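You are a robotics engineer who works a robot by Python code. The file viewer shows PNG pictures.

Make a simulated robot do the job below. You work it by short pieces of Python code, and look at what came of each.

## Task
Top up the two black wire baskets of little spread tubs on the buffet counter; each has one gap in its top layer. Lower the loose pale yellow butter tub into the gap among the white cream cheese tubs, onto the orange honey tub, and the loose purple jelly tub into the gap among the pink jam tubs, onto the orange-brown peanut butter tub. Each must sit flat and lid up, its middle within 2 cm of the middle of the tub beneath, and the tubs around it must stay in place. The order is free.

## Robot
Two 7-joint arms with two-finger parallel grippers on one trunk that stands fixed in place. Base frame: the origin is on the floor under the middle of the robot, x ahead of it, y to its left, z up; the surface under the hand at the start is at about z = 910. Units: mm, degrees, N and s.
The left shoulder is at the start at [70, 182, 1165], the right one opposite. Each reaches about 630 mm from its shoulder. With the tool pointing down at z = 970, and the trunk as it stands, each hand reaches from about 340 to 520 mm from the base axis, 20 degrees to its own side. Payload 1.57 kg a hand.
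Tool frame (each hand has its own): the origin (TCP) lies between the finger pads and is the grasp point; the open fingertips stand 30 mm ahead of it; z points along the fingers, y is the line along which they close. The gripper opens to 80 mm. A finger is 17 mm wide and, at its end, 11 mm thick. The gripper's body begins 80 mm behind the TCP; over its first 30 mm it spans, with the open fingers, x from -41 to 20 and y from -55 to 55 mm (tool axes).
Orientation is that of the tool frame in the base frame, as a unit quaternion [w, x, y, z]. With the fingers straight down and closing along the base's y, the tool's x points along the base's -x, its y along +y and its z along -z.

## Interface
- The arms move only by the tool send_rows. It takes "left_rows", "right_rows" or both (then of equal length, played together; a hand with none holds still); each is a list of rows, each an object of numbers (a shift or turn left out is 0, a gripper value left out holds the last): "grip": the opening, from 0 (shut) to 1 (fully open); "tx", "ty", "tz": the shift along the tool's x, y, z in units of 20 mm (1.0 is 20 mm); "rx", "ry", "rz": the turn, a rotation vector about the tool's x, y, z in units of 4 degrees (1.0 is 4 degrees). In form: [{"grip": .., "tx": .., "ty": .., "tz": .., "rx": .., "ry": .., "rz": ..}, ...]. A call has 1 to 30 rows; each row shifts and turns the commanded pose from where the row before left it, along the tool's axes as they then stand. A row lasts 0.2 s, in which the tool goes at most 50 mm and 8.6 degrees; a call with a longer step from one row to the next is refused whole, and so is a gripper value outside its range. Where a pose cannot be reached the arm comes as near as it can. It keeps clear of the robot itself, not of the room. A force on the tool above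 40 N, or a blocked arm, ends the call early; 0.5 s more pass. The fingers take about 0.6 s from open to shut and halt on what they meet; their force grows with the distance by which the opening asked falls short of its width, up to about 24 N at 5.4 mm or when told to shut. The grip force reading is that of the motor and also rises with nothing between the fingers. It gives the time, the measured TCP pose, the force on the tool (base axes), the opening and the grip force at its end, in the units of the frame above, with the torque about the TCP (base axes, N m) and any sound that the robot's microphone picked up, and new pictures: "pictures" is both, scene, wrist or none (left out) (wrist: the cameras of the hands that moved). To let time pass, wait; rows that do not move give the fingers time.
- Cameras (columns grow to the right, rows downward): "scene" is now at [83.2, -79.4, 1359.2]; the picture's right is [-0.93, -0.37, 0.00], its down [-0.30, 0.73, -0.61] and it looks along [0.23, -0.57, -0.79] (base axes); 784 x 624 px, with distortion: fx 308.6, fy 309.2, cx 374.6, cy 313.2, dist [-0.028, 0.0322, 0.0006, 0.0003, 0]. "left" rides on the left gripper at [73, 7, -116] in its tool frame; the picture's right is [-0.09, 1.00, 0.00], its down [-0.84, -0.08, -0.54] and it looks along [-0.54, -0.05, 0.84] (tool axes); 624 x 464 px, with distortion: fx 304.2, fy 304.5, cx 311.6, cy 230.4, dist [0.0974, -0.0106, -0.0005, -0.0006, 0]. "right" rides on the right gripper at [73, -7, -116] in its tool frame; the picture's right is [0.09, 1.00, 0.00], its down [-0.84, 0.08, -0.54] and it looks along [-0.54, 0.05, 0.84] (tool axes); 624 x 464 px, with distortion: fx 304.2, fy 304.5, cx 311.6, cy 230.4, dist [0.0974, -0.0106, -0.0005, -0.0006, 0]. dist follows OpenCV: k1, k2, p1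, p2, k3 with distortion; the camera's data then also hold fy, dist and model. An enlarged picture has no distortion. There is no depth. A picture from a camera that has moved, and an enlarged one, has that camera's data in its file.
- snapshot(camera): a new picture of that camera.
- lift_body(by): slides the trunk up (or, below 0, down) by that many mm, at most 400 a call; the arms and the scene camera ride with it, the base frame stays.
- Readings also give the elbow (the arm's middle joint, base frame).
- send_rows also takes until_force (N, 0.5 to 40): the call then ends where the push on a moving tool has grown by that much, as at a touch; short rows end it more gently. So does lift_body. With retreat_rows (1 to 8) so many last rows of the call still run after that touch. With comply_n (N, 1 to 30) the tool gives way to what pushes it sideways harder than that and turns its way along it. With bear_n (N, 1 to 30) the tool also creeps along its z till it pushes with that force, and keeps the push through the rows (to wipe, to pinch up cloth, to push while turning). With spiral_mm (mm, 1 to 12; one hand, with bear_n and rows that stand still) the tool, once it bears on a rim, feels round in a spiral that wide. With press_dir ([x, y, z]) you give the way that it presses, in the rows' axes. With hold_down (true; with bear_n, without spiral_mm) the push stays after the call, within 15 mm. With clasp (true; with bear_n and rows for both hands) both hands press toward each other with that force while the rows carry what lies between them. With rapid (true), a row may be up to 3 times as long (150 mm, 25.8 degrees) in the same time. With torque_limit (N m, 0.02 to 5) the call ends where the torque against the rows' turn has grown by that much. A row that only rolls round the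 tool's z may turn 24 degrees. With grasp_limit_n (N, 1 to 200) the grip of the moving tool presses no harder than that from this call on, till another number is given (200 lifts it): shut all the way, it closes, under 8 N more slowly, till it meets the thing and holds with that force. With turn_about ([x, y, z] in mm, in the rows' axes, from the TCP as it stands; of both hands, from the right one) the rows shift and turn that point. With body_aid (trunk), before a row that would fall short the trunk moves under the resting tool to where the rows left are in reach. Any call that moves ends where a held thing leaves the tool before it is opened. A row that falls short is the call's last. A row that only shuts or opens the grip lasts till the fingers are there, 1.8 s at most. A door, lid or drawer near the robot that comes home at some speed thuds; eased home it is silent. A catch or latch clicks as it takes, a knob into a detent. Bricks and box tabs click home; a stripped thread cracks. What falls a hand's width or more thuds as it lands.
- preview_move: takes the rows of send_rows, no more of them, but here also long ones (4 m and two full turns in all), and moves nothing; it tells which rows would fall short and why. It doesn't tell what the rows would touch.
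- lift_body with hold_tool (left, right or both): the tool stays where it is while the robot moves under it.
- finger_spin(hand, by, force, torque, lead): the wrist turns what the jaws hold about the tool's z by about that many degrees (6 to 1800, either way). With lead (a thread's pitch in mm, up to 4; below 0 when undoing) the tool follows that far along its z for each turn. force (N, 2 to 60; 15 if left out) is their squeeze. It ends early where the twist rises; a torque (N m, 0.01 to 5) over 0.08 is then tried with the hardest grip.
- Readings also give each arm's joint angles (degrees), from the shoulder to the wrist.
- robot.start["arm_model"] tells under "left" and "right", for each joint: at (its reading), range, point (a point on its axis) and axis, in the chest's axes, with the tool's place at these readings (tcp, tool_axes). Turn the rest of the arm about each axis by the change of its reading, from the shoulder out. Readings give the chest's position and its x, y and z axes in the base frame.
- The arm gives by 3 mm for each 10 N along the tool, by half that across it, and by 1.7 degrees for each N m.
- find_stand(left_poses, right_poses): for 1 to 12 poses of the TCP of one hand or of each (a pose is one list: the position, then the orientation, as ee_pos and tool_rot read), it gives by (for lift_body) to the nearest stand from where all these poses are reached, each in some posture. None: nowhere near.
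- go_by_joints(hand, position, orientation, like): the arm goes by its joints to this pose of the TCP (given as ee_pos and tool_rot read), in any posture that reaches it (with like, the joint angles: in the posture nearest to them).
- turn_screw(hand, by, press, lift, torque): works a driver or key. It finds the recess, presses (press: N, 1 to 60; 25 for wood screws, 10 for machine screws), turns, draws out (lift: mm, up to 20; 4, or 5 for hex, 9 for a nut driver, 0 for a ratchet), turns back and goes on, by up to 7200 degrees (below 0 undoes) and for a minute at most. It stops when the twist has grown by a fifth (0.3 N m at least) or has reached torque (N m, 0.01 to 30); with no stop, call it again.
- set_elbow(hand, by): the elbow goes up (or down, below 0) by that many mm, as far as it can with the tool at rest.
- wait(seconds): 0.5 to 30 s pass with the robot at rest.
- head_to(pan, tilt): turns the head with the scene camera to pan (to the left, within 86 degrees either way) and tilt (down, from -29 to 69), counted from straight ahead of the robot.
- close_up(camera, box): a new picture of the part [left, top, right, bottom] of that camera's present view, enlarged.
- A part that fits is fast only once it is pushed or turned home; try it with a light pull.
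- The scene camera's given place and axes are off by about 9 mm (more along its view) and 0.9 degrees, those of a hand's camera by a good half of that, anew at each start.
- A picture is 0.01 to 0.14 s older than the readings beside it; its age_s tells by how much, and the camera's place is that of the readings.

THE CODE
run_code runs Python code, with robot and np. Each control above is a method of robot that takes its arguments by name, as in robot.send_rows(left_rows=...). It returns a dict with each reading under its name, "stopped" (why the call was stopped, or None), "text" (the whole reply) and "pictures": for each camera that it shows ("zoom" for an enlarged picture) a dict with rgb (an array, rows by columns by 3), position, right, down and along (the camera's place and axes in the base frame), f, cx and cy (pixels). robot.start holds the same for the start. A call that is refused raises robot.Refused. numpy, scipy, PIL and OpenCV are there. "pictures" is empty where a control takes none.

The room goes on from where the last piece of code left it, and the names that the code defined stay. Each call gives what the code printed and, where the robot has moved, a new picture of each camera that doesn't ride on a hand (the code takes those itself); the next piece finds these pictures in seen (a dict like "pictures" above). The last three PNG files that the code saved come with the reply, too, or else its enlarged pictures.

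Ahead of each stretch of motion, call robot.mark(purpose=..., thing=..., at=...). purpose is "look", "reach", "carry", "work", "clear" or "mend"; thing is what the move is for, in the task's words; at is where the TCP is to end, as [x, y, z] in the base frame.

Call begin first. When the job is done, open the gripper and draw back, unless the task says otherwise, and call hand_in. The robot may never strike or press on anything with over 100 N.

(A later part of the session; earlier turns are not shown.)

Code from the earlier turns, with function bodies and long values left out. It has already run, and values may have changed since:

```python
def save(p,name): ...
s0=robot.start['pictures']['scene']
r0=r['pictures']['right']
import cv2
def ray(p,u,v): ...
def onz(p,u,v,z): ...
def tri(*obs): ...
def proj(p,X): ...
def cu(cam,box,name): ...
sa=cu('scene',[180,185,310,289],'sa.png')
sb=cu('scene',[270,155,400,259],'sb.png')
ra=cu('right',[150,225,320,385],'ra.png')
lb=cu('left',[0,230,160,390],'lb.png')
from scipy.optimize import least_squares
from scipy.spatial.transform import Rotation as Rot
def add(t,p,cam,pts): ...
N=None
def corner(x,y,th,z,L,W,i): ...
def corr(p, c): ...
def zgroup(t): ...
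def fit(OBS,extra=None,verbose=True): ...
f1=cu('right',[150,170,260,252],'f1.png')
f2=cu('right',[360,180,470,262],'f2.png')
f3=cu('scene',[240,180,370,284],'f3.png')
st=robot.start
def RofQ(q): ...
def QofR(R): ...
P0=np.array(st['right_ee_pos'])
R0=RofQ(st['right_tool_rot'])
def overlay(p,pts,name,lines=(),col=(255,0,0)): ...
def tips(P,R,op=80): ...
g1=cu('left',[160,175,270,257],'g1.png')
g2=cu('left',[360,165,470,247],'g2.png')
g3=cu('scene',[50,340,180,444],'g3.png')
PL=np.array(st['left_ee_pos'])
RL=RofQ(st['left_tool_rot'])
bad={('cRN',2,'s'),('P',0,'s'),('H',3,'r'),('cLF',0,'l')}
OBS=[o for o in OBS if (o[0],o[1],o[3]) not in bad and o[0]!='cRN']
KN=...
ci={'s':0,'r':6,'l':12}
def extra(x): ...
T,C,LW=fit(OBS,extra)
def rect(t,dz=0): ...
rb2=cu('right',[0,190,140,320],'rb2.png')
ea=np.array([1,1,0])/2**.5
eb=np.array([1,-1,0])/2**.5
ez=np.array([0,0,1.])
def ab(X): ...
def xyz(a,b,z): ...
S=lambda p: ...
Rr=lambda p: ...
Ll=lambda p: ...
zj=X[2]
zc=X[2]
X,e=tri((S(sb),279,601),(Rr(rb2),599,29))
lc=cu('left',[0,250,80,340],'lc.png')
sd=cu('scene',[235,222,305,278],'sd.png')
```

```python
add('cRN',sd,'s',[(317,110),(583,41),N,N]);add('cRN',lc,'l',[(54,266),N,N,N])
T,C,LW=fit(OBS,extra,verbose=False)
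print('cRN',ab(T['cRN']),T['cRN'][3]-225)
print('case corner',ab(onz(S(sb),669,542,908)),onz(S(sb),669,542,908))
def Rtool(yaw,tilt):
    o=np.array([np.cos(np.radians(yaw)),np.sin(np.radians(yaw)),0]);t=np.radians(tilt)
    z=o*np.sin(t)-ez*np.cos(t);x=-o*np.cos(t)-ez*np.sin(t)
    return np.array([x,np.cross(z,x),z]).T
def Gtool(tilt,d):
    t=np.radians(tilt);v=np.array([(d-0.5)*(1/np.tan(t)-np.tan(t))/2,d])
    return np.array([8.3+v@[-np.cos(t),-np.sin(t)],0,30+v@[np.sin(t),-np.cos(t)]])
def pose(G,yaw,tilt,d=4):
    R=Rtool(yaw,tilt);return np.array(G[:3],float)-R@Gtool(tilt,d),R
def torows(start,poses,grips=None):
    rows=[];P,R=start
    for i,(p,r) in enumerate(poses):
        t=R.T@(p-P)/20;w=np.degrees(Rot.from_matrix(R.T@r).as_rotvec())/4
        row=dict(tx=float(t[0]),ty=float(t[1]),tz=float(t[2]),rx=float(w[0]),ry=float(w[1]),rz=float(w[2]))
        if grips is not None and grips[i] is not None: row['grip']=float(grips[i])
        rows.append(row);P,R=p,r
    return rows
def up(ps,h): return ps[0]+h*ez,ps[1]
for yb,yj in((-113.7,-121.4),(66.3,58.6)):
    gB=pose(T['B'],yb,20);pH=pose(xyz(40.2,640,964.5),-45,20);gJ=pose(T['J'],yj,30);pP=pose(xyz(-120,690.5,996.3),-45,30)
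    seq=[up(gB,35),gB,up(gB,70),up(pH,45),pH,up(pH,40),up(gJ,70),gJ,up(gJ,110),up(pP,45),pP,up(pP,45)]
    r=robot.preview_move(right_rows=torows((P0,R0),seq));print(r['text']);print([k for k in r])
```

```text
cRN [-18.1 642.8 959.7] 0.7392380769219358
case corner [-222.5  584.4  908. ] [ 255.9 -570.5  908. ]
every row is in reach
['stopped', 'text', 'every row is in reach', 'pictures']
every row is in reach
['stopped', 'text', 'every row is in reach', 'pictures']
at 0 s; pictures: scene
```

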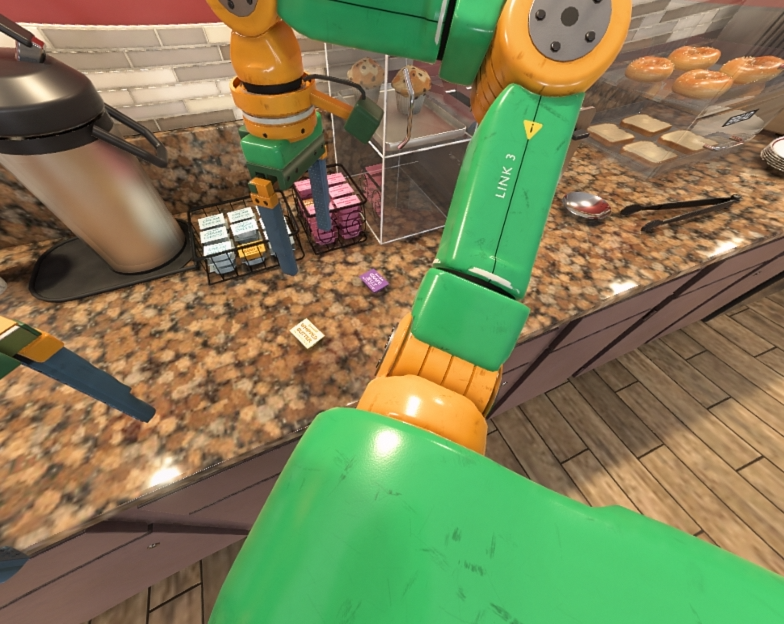

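```python
print('pot base',[ab(onz(S(s0),u,v,915)) for u,v in[(108,264),(140,272),(184,243)]])
for z in(1100,1150,1200,1250): print(z,'handle tip',ab(onz(S(s0),165,160,z)),'root',ab(onz(S(s0),100,130,z)),'top',ab(onz(S(s0),25,80,z)))
am=st['arm_model']['right'];CH=np.array(st['chest position']);CA=np.array(st['chest axes']).T
def fk(q):
    R=np.eye(3);t=np.zeros(3);pts=[]
    for i in range(7):
        p=np.array(am['point'][i]);pts.append(CH+CA@(R@p+t));r=Rot.from_rotvec(np.array(am['axis'][i])*np.radians(q[i]-am['at'][i])).as_matrix()
        t=t+R@(p-r@p);R=R@r
    return CH+CA@(R@np.array(am['tcp'])+t),CA@R@np.array(am['tool_axes']).T,pts
lo,hi=np.array(am['range']).T
def ik(ps,q0):
    def f(q):
        p,r,_=fk(q);return np.r_[p-ps[0],200*Rot.from_matrix(r@ps[1].T).as_rotvec(),0.02*(q-q0)]
    s=least_squares(f,q0,bounds=(lo,hi));return s.x,np.linalg.norm(s.fun[:6])
def interp(a,b,s,sr=None):
    sr=s if sr is None else sr
    return a[0]+(b[0]-a[0])*s,a[1]@Rot.from_rotvec(Rot.from_matrix(a[1].T@b[1]).as_rotvec()*sr).as_matrix()
gB=pose(T['B'],-113.7,20);gJ=pose(T['J'],-121.4,30)
seq=[up(gB,35),gB,up(gB,70),up(pH,45),pH,up(pH,40),up(gJ,70),gJ,up(gJ,110),up(pP,45),pP,up(pP,45)]
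q=np.array(am['at']);cur=(P0,R0)
for ps in seq:
    for s in np.linspace(0,1,9)[1:]: q,e=ik(interp(cur,ps,s),q)
    cur=ps;print(ps[0],q,round(e,2),fk(q)[2][3])
```

```text
pot base [array([319.1, 741.8, 915. ]), array([260.2, 692.5, 915. ]), array([174.3, 750.7, 915. ])]
1100 handle tip [ 120.   720.1 1100. ] root [ 222.5  873.2 1100. ] top [ 366.3 1154.6 1100. ]
1150 handle tip [  98.   605.1 1150. ] root [ 181.2  729.5 1150. ] top [ 298.   957.9 1150. ]
1200 handle tip [  76.1  490.2 1200. ] root [ 140.   585.7 1200. ] top [ 229.7  761.2 1200. ]
1250 handle tip [  54.1  375.2 1250. ] root [  98.7  441.9 1250. ] top [ 161.4  564.5 1250. ]
[ 290.  -291.7  985.8] [-29.9 147.   10.8 118.6 116.9 -63.1 154.6] 0.01 [ 181.6 -297.3 1314.3]
[ 290.  -291.7  950.8] [-37.9 147.   10.7 118.7 110.9 -57.5 160.1] 0.0 [ 201.4 -297.3 1297.3]
[ 290.  -291.7 1020.8] [-23.4 145.5  12.9 116.9 120.8 -71.2 150.5] 0.0 [ 162.9 -301.4 1323.5]
[ 476.3 -419.4 1036.5] [-59.6 139.7  33.2  42.9 119.6 -68.7  36.8] 0.02 [ 230.2 -313.8 1236.5]
[ 476.3 -419.4  991.5] [-64.2 137.8  32.2  47.8 118.4 -60.7  40.5] 0.0 [ 231.3 -319.7 1221.2]
[ 476.3 -419.4 1031.5] [-60.  139.4  33.1  43.7 119.4 -67.8  37.3] 0.0 [ 230.1 -314.7 1235. ]
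[ 231.6 -444.5 1019.9] [ -7.7 132.4 -18.  109.5 103.  -75.9 135.3] 0.0 [ 110.3 -348.  1302.3]
[ 231.6 -444.5  949.9] [-22.6 125.6 -15.2 109.7  93.1 -67.3 145.9] 0.0 [ 137.3 -362.8 1269.1]
[ 231.6 -444.5 1059.9] [ -2.4 135.7 -16.7 106.5 107.8 -81.9 129.1] 0.0 [  97.9 -338.9 1315.3]
[ 396.5 -566.2 1067.4] [-41.4 120.1  18.3  41.7 117.5 -60.6  14.1] 0.04 [ 162.5 -367.4 1237. ]
[ 396.5 -566.2 1022.4] [-44.6 116.5  16.6  48.3 115.6 -52.3  18.4] 0.0 [ 157.9 -374.5 1222.9]
[ 396.5 -566.2 1067.4] [-41.4 120.1  18.3  41.7 117.5 -60.6  14.1] 0.0 [ 162.6 -367.3 1236.9]
at 0 s; pictures: none, as the robot has not moved
```

```python
se=cu('scene',[0,0,330,310],'se.png');sf=cu('scene',[60,80,200,192],'sf.png');sg=cu('scene',[310,30,520,250],'sg.png')
```

```text
at 0 s; pictures: se.png, sf.png, sg.png
```

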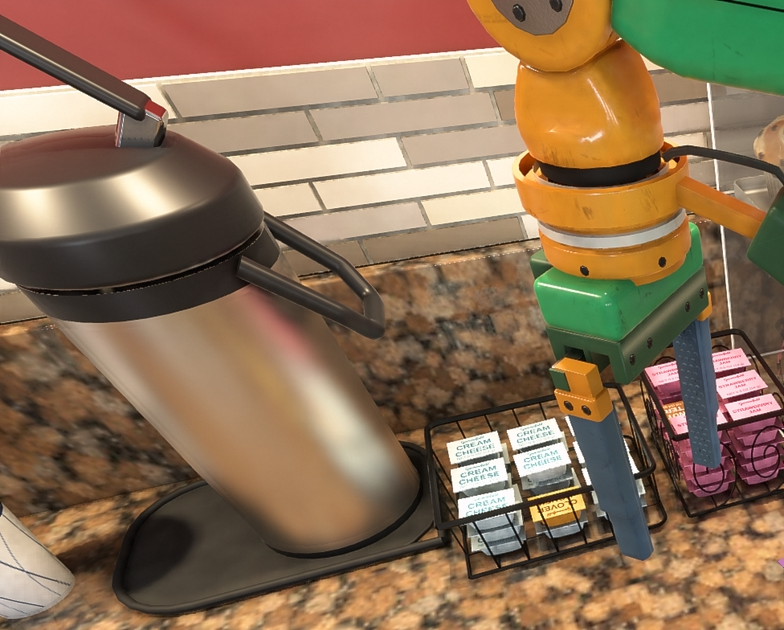

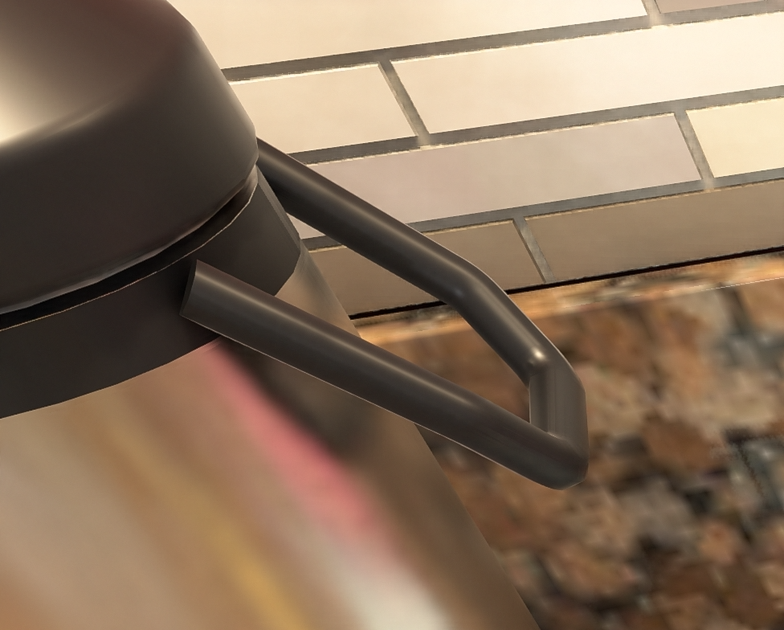

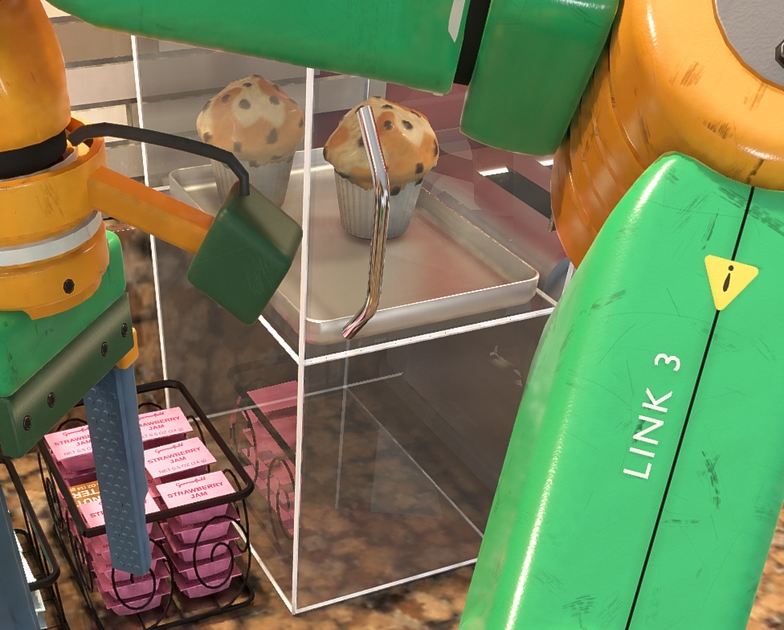

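```python
CMD=[P0.copy(),R0.copy()]
LOG=[]
def prof(n,ramp=0.25):
    t=(np.arange(n)+.5)/n;v=np.minimum(1,np.minimum(t,1-t)/ramp);return np.cumsum(v)/v.sum()
def meas(r): return np.array(r['right_ee_pos']),RofQ(r['right_tool_rot'])
def run(poses,grips=None,**kw):
    rows=torows(CMD,poses,grips)
    r=robot.send_rows(right_rows=rows,**kw);CMD[0],CMD[1]=poses[-1][0].copy(),poses[-1][1].copy();LOG.append(r)
    p,R=meas(r)
    print('stopped',r['stopped'],'| pos',p,'err(a,b,z)',ab(p-CMD[0]),'rot err',np.degrees(Rot.from_matrix(CMD[1].T@R).as_rotvec()))
    print('F',r['right_wrist_force'],'open',r['right_opening'],'gf',r['right_grasp_force'],'q',r['right_joint angles'],'elbow',r['right_elbow'],'t',r['t'])
    return r
def line(goal,n,ramp=0.25): return [interp(CMD,goal,s) for s in prof(n,ramp)]
def maxstep(poses):
    rows=torows(CMD,poses);return max(20*np.linalg.norm([r['tx'],r['ty'],r['tz']]) for r in rows),max(4*np.linalg.norm([r['rx'],r['ry'],r['rz']]) for r in rows)
path=line(up(gB,25),18,0.2);print(maxstep(path))
grips=list(1-0.175*np.clip(np.arange(1,19)/4,0,1))
print(robot.preview_move(right_rows=torows(CMD,path))['text'])
robot.mark(purpose='reach',thing='pale yellow butter tub',at=[float(v) for v in gB[0]])
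r=run(path,grips,pictures='wrist');r1=r['pictures']['right'];save(r1,'r1.png');M1=meas(r)
u,v=proj(Rr(r1),T['B'][:3]);print(u,v)
r1z=cu('right',[int(u-85),int(v-45),int(u+85),int(v+80)],'r1z.png')
overlay(Rr(r1z),[],'o1.png',[rect('B')]+tips(*M1,r['right_opening']),col=(0,0,255))
```

```text
(np.float64(10.719821836236342), np.float64(7.953174044190026))
every row is in reach
stopped None | pos [ 288.8 -292.5  976.1] err(a,b,z) [-1.4 -0.3  0.3] rot err [-0.2 -0.2 -0. ]
F [0.4, -0.9, 0.2] open 66.1 gf 0.0 q [-34.9, 136.9, 19.9, 120.3, 107.3, -71.9, 161.9] elbow [178.7, -325.8, 1284.9] t 4.6
303.6545325786058 173.85700069944943
at 5 s; pictures: scene, r1.png, r1z.png, o1.png
```

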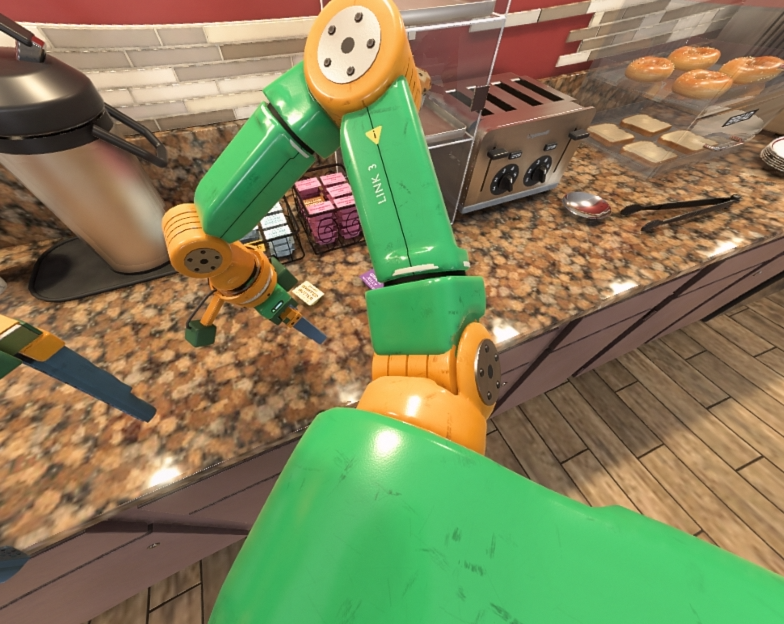

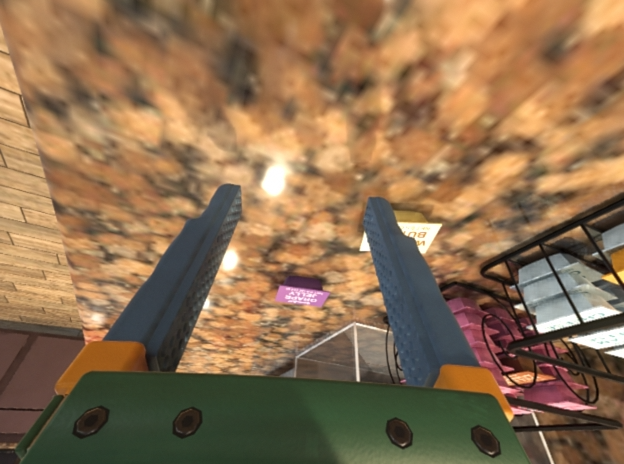

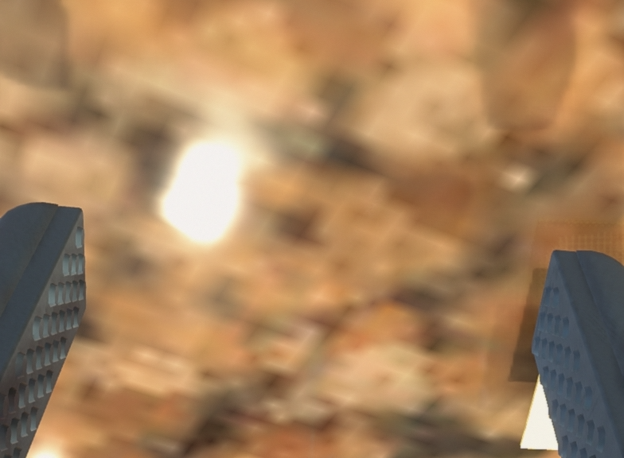

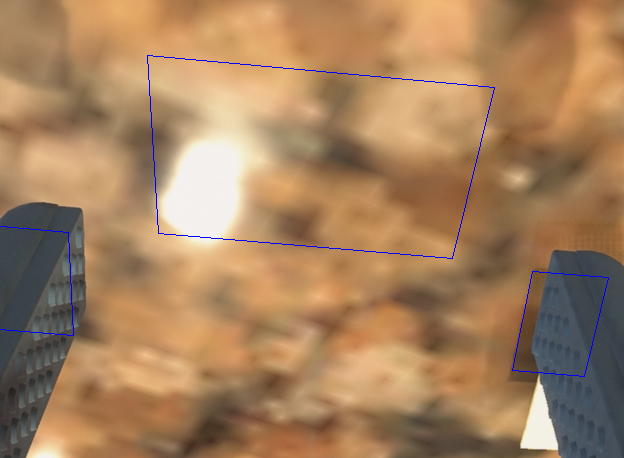

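```python
print(r['text'])
print(r1['position'],r1z['position'],r1['along'].tolist(),r1z['along'].tolist())
print(M1[1].T@(r1['position']-M1[0]),R0.T@(r0['position']-P0))
rs=robot.snapshot(camera='right');print(rs['text']);r1b=rs['pictures']['right']
r1y=cu('right',[345,190,455,272],'r1y.png')
s1z=cu('scene',[270,255,400,359],'s1z.png')
r1j=cu('right',[250,250,360,332],'r1j.png')
overlay(Rr(r1j),[],'r1j.png',[rect('J')],col=(0,0,255))
print(seen['scene']['position'],seen['scene']['along'].tolist())
```

```text
t: 4.6
left_ee_pos: [275.6, -38.6, 1152.8]
left_tool_rot: [0.0, -0.001, 1.0, 0.002]
left_wrist_force: [-0.6, 0.2, -0.3]
left_wrist_torque: [-0.01, 0.02, 0.0]
left_opening: 80.0
left_grasp_force: 0.1
left_joint angles: [123.2, -2.7, -75.0, 75.7, -59.3, 108.8, -91.8]
left_elbow: [248.0, 149.5, 1288.6]
right_ee_pos: [288.8, -292.5, 976.1]
right_tool_rot: [0.097, 0.824, 0.539, -0.146]
right_wrist_force: [0.4, -0.9, 0.2]
right_wrist_torque: [0.06, -0.03, -0.01]
right_opening: 66.1
right_grasp_force: 0.0
right_joint angles: [-34.9, 136.9, 19.9, 120.3, 107.3, -71.9, 161.9]
right_elbow: [178.7, -325.8, 1284.9]
right joints allow a turn about the tool's z of: [10.0, -330.0]
trunk travel left (down, up): [-803.0, 137.0]
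chest position: [3.3, -1.8, 1165.8]
chest axes: [[1.0, 0.0, -0.0022], [0.0, 1.0, 0.0015], [0.0022, -0.0015, 1.0]]
head pan, tilt: [-68.2, 52.2]
[ 326.9 -189.5 1058.5] [ 326.9 -189.5 1058.5] [-0.2705, -0.7502, -0.6034] [-0.2705, -0.7502, -0.6034]
[  74.5   -6.1 -115.2] [  71.2   -8.4 -115.5]
taken
[  83.8  -78.9 1358.8] [0.226, -0.5675, -0.7918]
at 5 s; pictures: r1y.png, s1z.png, r1j.png
```

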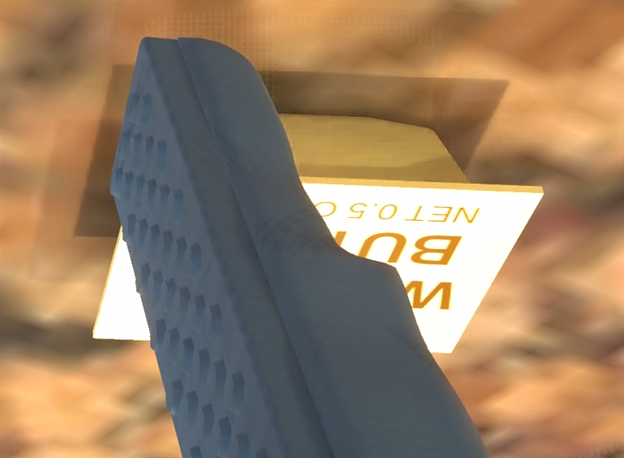

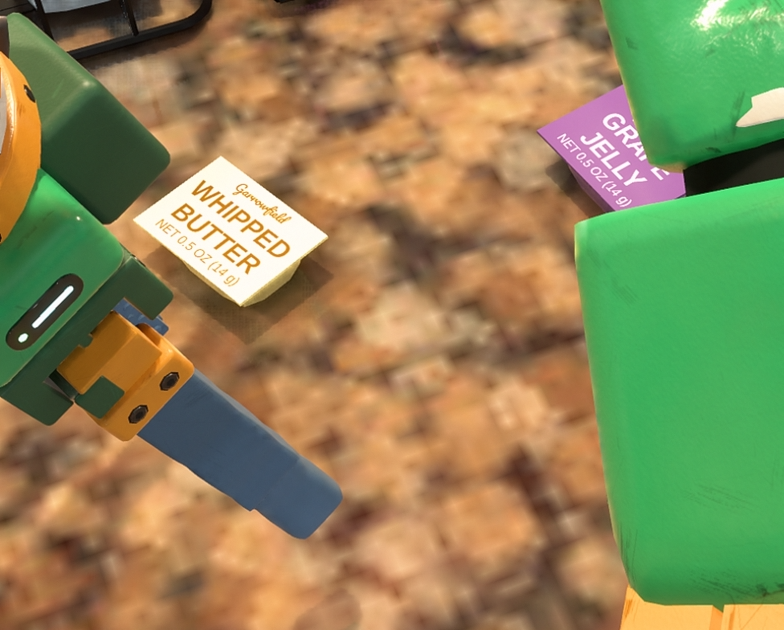

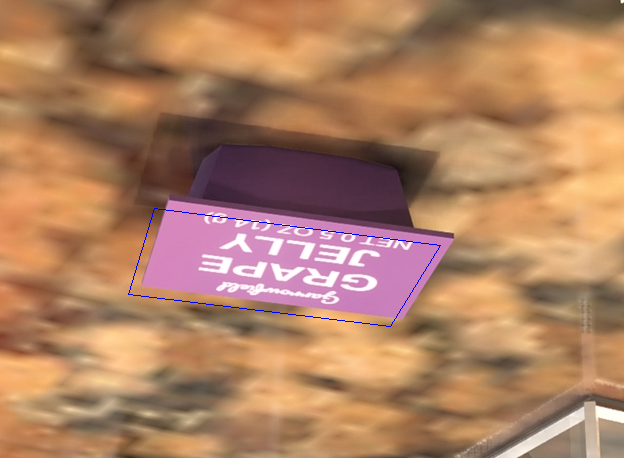

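```python
s1=robot.snapshot(camera='scene')['pictures']['scene']
g=lambda p,b:cv2.cvtColor(np.asarray(p['rgb']).astype(np.uint8),cv2.COLOR_RGB2GRAY)[b[1]:b[3],b[0]:b[2]].astype(np.float32)
for b in([170,350,270,450],[600,130,780,260],[60,20,200,120]): print(cv2.phaseCorrelate(g(s0,b),g(s1,b)))
print('fk',fk(np.array(r['right_joint angles']))[0],M1[0],'start',fk(np.array(am['at']))[0],P0)
# fixed mount of the right camera, as calibrated at the start
c0=Rr(r0);MT=R0.T@(c0['position']-P0);MR=R0.T@np.array([c0['right'],c0['down'],c0['along']]).T
def viaT(p,M):
    q=dict(p);q['position']=M[0]+M[1]@MT;q['right'],q['down'],q['along']=(M[1]@MR).T;return q
def pnp(views,x0,z=None,L=50,W=36):
    def f(x):
        return np.concatenate([proj(p,corner(x[0],x[1],np.radians(x[3]),x[2] if z is None else z,L,W,i))-q for p,pts in views for i,q in enumerate(pts) if q is not None])
    s=least_squares(f,x0);return s.x,round(float(np.sqrt(np.mean(s.fun**2))),2)
Bs=[(221,156),(328,236),(244,305),(134,219)];Br=[(451,353),(92,337),None,(544,193)];Jr=[(404,319),(141,285),(167,200),(454,238)]
x0=[310,-360,924,156]
print('scene',pnp([(S(s1z),Bs)],x0),pnp([(S(s1z),Bs)],x0,z=923.9))
print('hand given',pnp([(Rr(r1y),Br)],x0),pnp([(Rr(r1y),Br),(S(s1z),Bs)],x0))
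print('hand viaT',pnp([(viaT(r1y,M1),Br)],x0),pnp([(viaT(r1y,M1),Br),(S(s1z),Bs)],x0))
print('J',T['J'],pnp([(Rr(r1j),Jr)],T['J']),pnp([(viaT(r1j,M1),Jr)],T['J']))
s1j=cu('scene',[285,160,375,232],'s1j.png');overlay(S(s1j),[],'o1.png',[rect(t) for t in T],col=(0,0,255))
s1c=cu('scene',[230,185,320,257],'s1c.png');overlay(S(s1c),[],'s1c.png',[rect(t) for t in T],col=(0,0,255))
```

```text
((0.22151981400256915, -0.18838050611446278), 0.9621221799850463)
((0.0012137137842671564, 0.47305543648553794), 0.9827529458253963)
((-0.03361353672418943, -0.34465300146180056), 0.8251297280523512)
fk [ 286.6 -289.9  976.7] [ 288.8 -292.5  976.1] start [ 267.2 -326.6 1125. ] [ 268.5 -328.3 1124.7]
scene (array([ 328.9, -377.6,  923.4,  160.5]), 1.04) (array([ 328.7, -377.3,  923. ,  160.5]), 1.04)
hand given (array([ 331.4, -377.8,  922.6,  159.7]), 0.38) (array([ 331.2, -379.7,  921.2,  160. ]), 2.31)
hand viaT (array([ 327.8, -380. ,  924.8,  159.9]), 0.25) (array([ 327.6, -376.3,  927. ,  160.2]), 2.72)
J [ 226.4 -452.8  923.8  148.6] (array([ 228.8, -452.9,  922.4,  148.6]), 0.61) (array([ 225.3, -455.1,  925.2,  148.7]), 0.44)
at 5 s; pictures: s1j.png, o1.png, s1c.png
```

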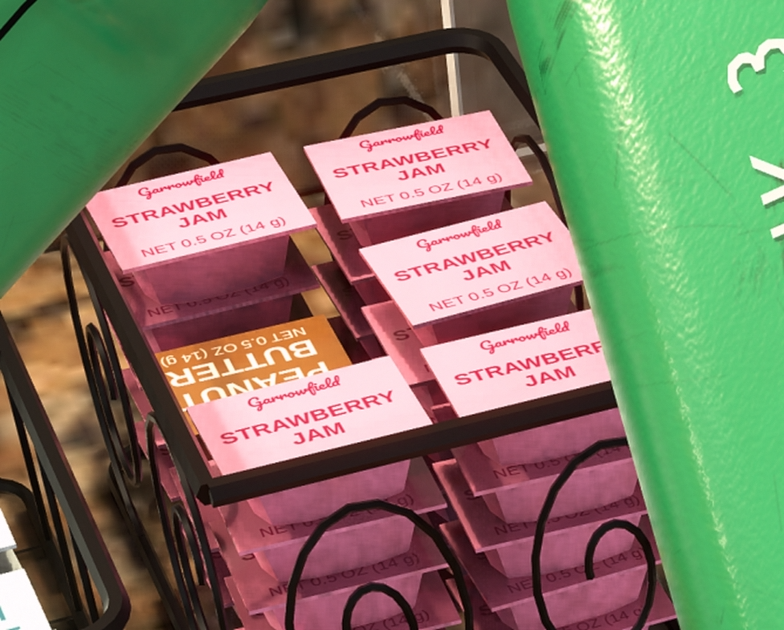

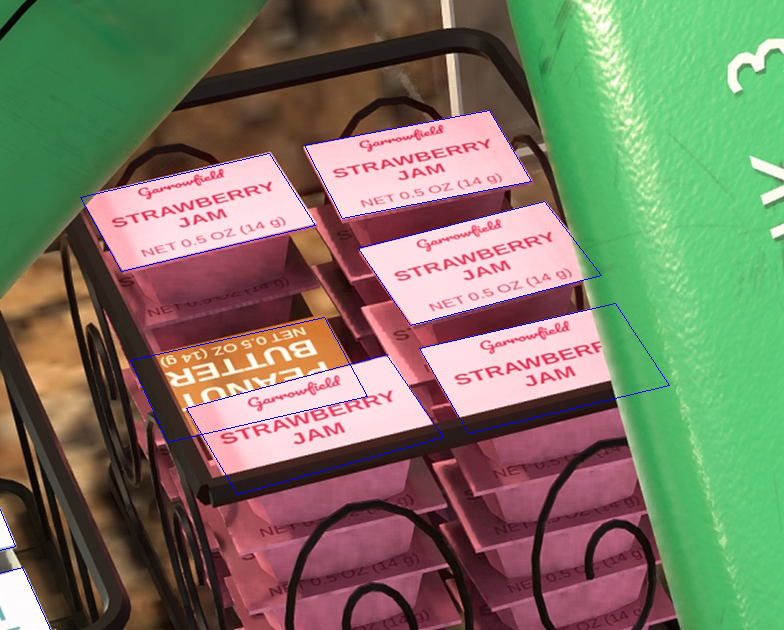

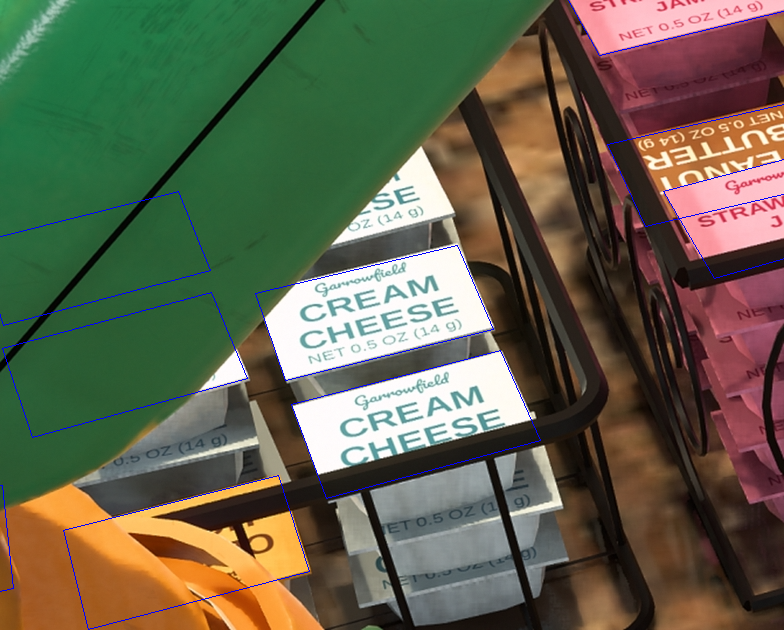

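```python
T['B']=np.array([328.0,-379.6,924.5,160.0])
gB=pose(T['B'],-110,20)
robot.mark(purpose='reach',thing='pale yellow butter tub',at=[float(v) for v in gB[0]])
path=line(up(gB,14),6,0.4)
r=run(path,pictures='wrist');r2=r['pictures']['right'];M2=meas(r)
print(M2[1].T@(r2['position']-M2[0]))
r2z=cu('right',[220,140,390,265],'r2z.png')
overlay(viaT(r2z,M2),[],'o1.png',[rect('B')]+tips(*M2,r['right_opening']),col=(0,0,255))
r2y=cu('right',[248,150,362,234],'r2y.png')
```

```text
stopped None | pos [ 330. -374.  966.] err(a,b,z) [-0.6  0.3  0.5] rot err [ 0.   0.1 -0. ]
F [0.8, -0.1, 0.8] open 66.1 gf 0.0 q [-39.9, 129.8, 15.4, 98.9, 103.0, -71.5, 136.7] elbow [178.5, -344.9, 1262.7] t 6.4
[  73.4   -4.7 -114.6]
at 6 s; pictures: scene, r2z.png, o1.png, r2y.png
```

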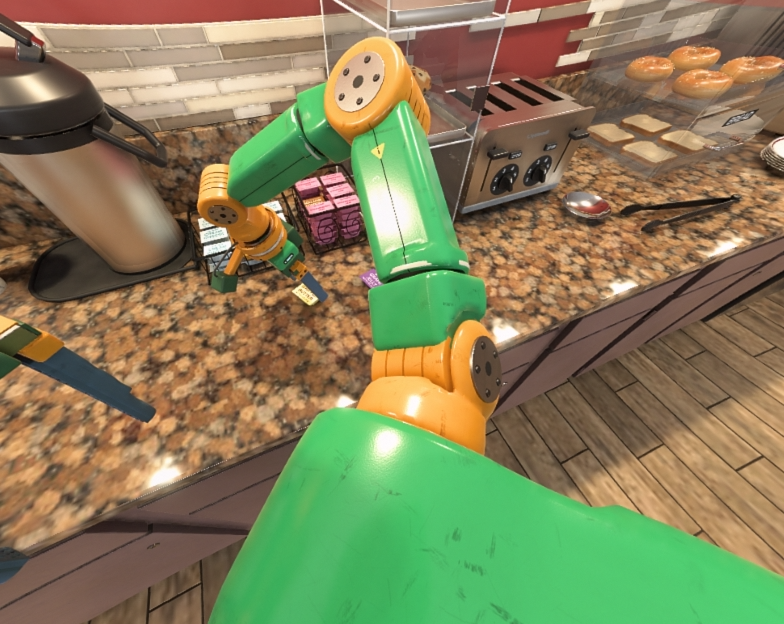

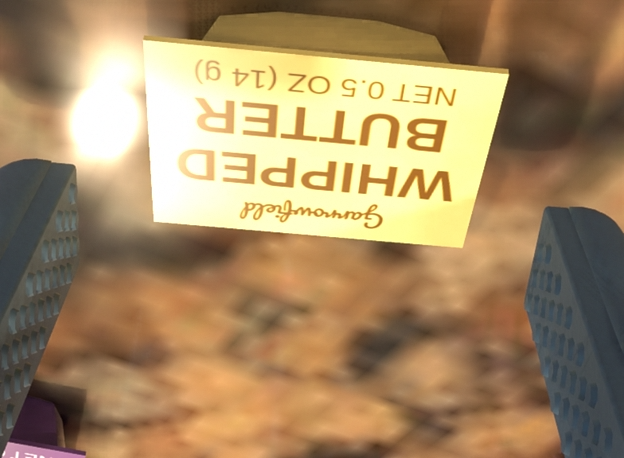

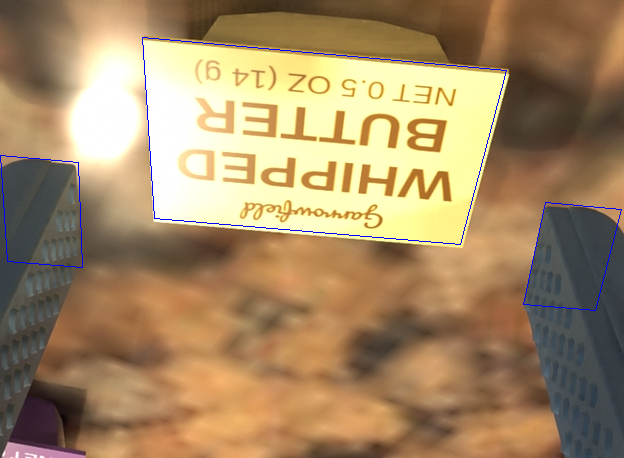

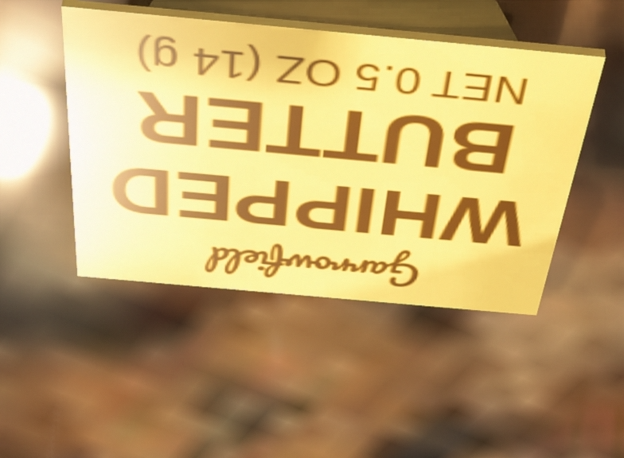

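```python
xB,e=pnp([(viaT(r2y,M2),[(537,315),(78,275),(62,6),(605,56)])],T['B']);print(xB,e)
T['B']=xB
gB=pose(xB,xB[3]-270,20,d=4.3)
err=M2[0]-CMD[0]
goal=(gB[0]-0.6*err,gB[1])
robot.mark(purpose='reach',thing='pale yellow butter tub',at=[float(v) for v in gB[0]])
path=line(goal,4,0.4)
r=run(path+[goal],[None]*4+[0.0],grasp_limit_n=7,pictures='wrist');M3=meas(r)
r3z=cu('right',[230,145,380,255],'r3z.png')
overlay(viaT(r3z,M3),[],'o1.png',[rect('B')]+tips(*M3,r['right_opening']),col=(0,0,255))
s3z=cu('scene',[270,260,350,324],'s3z.png')
```

```text
[ 328.2 -379.7  925.1  159.9] 0.39
stopped None | pos [ 331.1 -373.4  953. ] err(a,b,z) [-0.2  0.7  1.5] rot err [ 0.1 -0.  -0.2]
F [-0.4, -0.1, 1.9] open 47.4 gf 5.7 q [-43.1, 130.4, 15.9, 98.3, 102.4, -69.4, 137.9] elbow [186.3, -344.2, 1257.3] t 9.1
at 9 s; pictures: scene, r3z.png, o1.png, s3z.png
```

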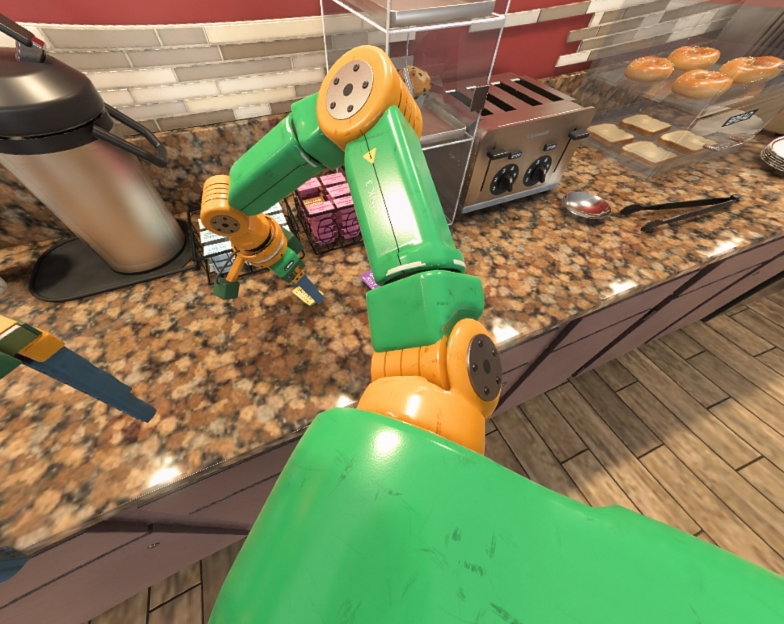

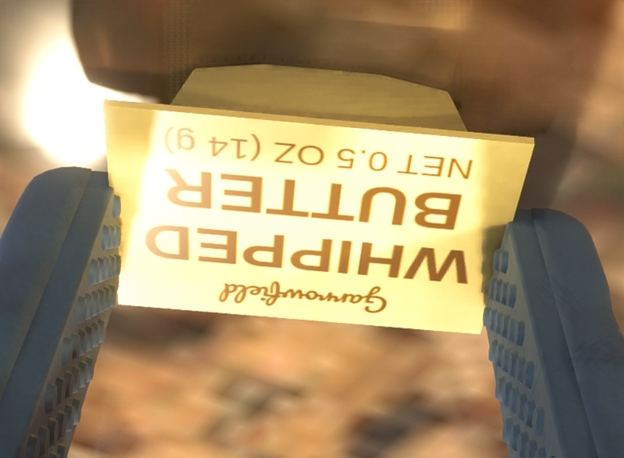

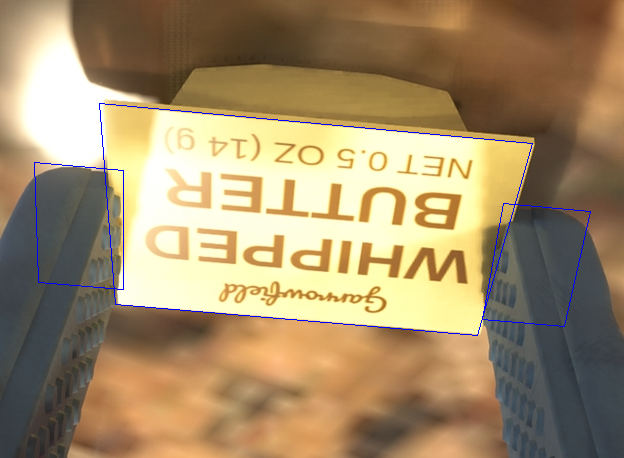

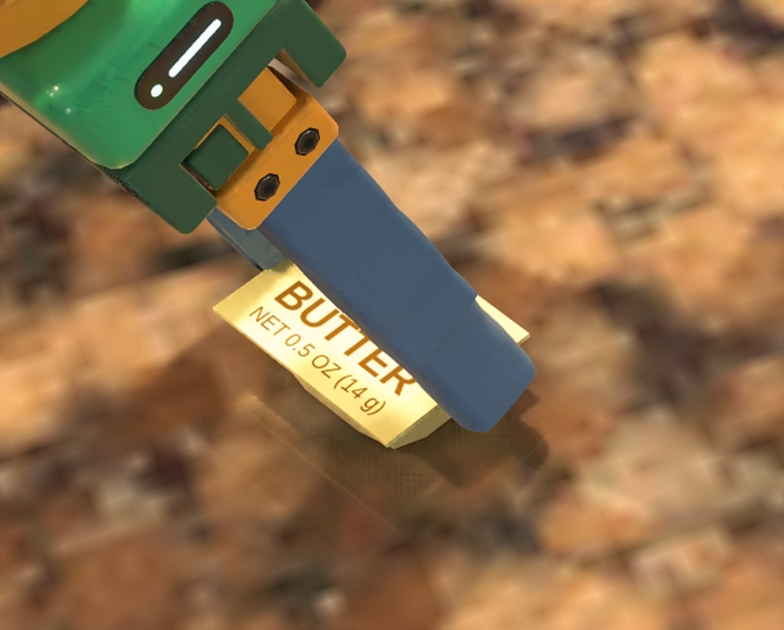

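```python
LC=np.array([[-25,18,0],[25,18,0],[25,-18,0],[-25,-18,0.]])
def pnp6(views,x0):
    def f(x):
        R=Rot.from_euler('ZYX',x[3:],degrees=True).as_matrix()
        return np.concatenate([proj(p,x[:3]+R@LC[i])-q for p,pts in views for i,q in enumerate(pts) if q is not None])
    s=least_squares(f,list(x0[:4])+[0,0]);return s.x,round(float(np.sqrt(np.mean(s.fun**2))),2)
x6,e=pnp6([(viaT(r3z,M3),[(480,333),(117,303),(104,105),(534,143)])],T['B']);print(x6,e)
def inhand(x6,M): return M[1].T@(x6[:3]-M[0]),M[1].T@Rot.from_euler('ZYX',x6[3:],degrees=True).as_matrix()
def held(M,H): return [[M[0]+M[1]@(H[0]+H[1]@LC[i%4]) for i in range(5)]]
HB=inhand(x6,M3);print(HB[0],'corner z',(M3[0]+M3[1]@[8.3,0,30])[2])
robot.mark(purpose='carry',thing='pale yellow butter tub',at=[float(v) for v in pH[0]])
r=run(line(up(CMD,20),4,0.4),pictures='wrist');M4=meas(r)
r4z=cu('right',[230,145,380,255],'r4z.png')
overlay(viaT(r4z,M4),[],'r4z.png',held(M4,HB),col=(0,0,255))
```

```text
[ 328.2 -380.6  924.1  159.7   -0.5    0. ] 0.57
[ 2.6 -0.2 29.8] corner z 921.971801624007
stopped None | pos [ 331.1 -373.3  972.1] err(a,b,z) [-0.2  0.7  0.6] rot err [-0.1  0.2 -0.2]
F [-0.1, -0.2, 0.5] open 47.4 gf 5.7 q [-38.9, 130.0, 15.7, 98.7, 103.9, -72.8, 136.1] elbow [176.5, -345.4, 1265.9] t 10.2
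at 10 s; pictures: scene, r4z.png
```

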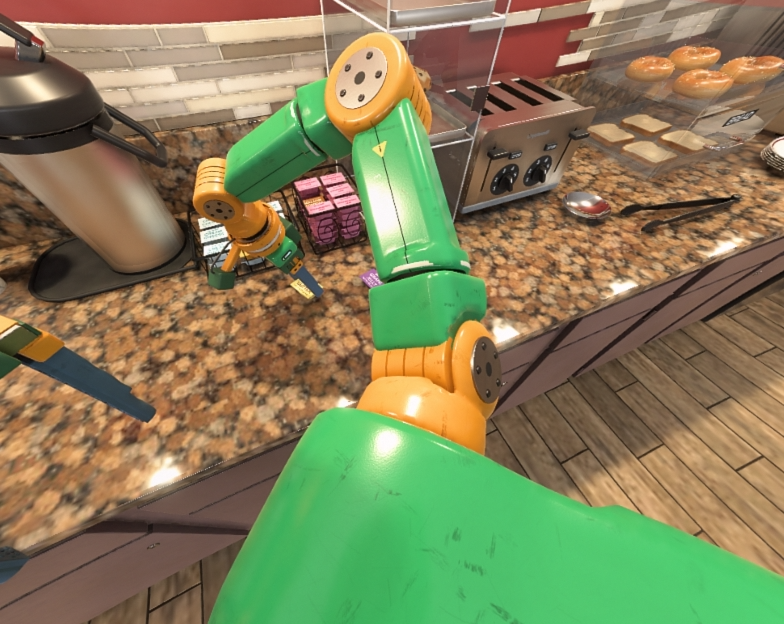

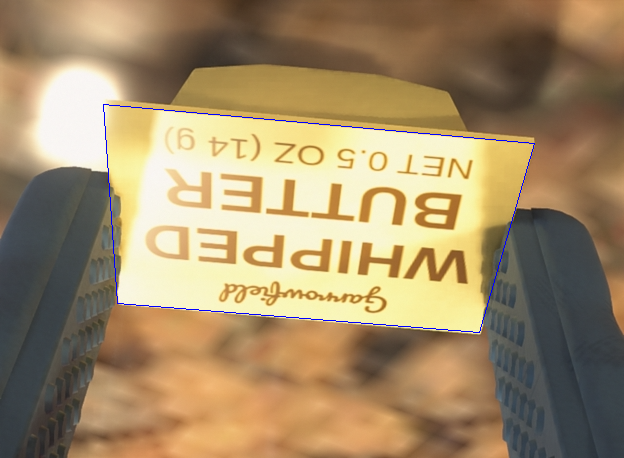

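```python
from scipy.interpolate import PchipInterpolator
def arc(way,Rg,n,G,ramp=0.25,r0=0.0,r1=0.85):
    # way: (a,b,z) points for the tool point G; starts from the commanded pose
    W=np.array([CMD[0]+CMD[1]@G]+[xyz(*w) for w in way]);d=np.r_[0,np.cumsum(np.linalg.norm(np.diff(W,axis=0),axis=1))]
    f=PchipInterpolator(d/d[-1],W);rv=Rot.from_matrix(CMD[1].T@Rg).as_rotvec();out=[]
    for s in prof(n,ramp):
        k=np.clip((s-r0)/(r1-r0),0,1);k=0.5*k+0.5*k*k*(3-2*k)
        R=CMD[1]@Rot.from_rotvec(rv*k).as_matrix();out.append((f(s)-R@G,R))
    return out
RH=Rtool(-45,20)
path=arc([(-28,516,985),(0,565,1012),(33,627,1012),(40.2,640.5,998),(40.2,640.5,985)],RH,15,HB[0])
print(maxstep(path));print(np.array([ab(p+R@HB[0]) for p,R in path]))
pv=robot.preview_move(right_rows=torows(CMD,path));print(pv['text'])
assert 'every row' in pv['text']
r=run(path,pictures='wrist');M5=meas(r);r5=r['pictures']['right'];save(r5,'r5.png')
print(M5[1].T@(r5['position']-M5[0]))
r5z=cu('right',[180,90,430,275],'r5z.png')
overlay(viaT(r5z,M5),[],'o1.png',held(M5,HB)+[rect(t) for t in T if t[0] in 'cH'],col=(0,0,255))
```

```text
(np.float64(19.496028321580937), np.float64(8.466951561921183))
[[ -36.6  500.9  945.4]
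 [ -35.7  502.5  953.7]
 [ -33.5  506.3  966.5]
 [ -29.5  513.4  981.2]
 [ -23.7  523.5  993. ]
 [ -15.2  538.2 1003.5]
 [  -5.7  554.9 1010.6]
 [   3.3  571.1 1012. ]
 [  12.6  588.3 1012. ]
 [  21.9  605.9 1012. ]
 [  30.4  622.  1012. ]
 [  37.9  636.2 1006.5]
 [  40.2  640.5  995.4]
 [  40.2  640.5  987.8]
 [  40.2  640.5  985. ]]
every row is in reach
stopped None | pos [ 475.5 -418.2 1014.9] err(a,b,z) [ 0.1 -0.8  1. ] rot err [-0.  -0.   0.2]
F [-1.0, 0.7, -0.3] open 47.4 gf 5.2 q [-60.2, 135.9, 36.3, 50.8, 113.0, -65.4, 42.6] elbow [224.2, -325.4, 1231.4] t 14.1
[  71.6   -7.1 -114.7]
at 14 s; pictures: scene, r5.png, r5z.png, o1.png
```

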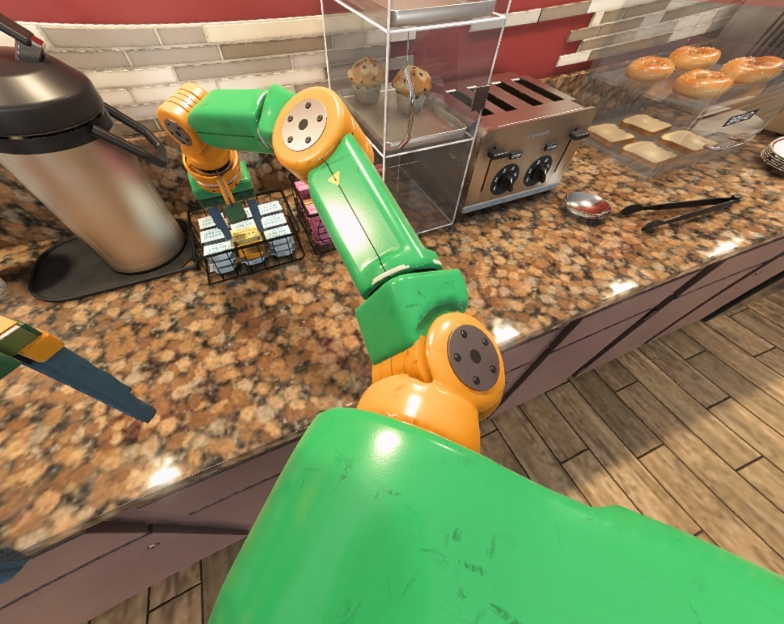

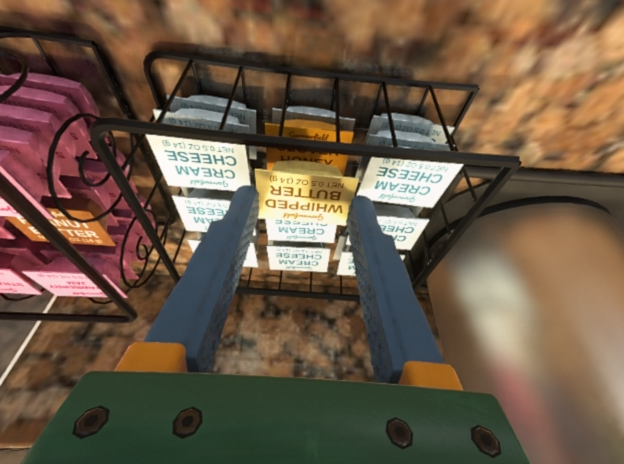

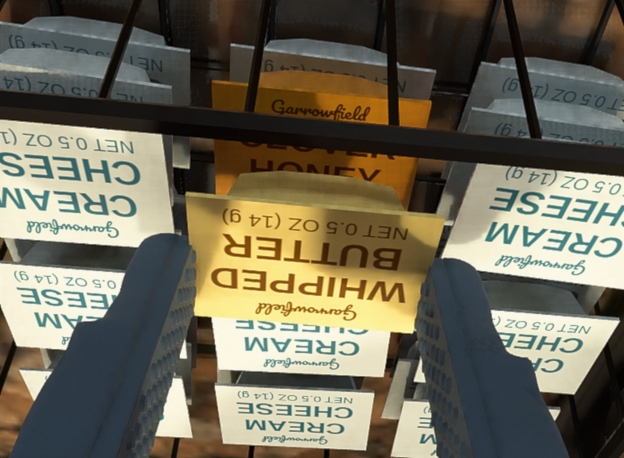

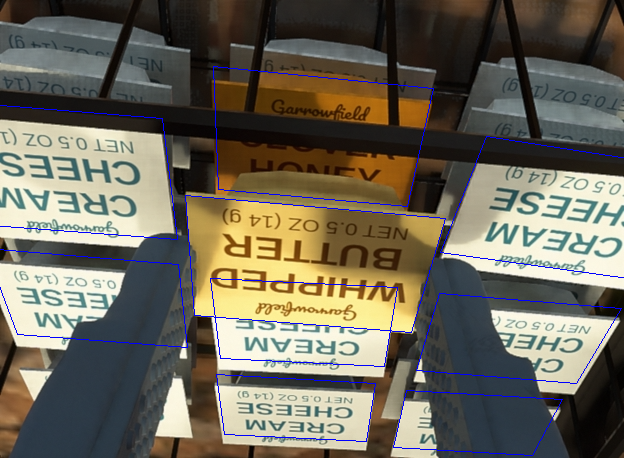

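```python
r5a=cu('right',[130,110,310,243],'r5a.png');r5b=cu('right',[300,120,480,253],'r5b.png');s5=cu('scene',[200,195,300,275],'s5.png')
```

```text
at 14 s; pictures: r5a.png, r5b.png, s5.png
```

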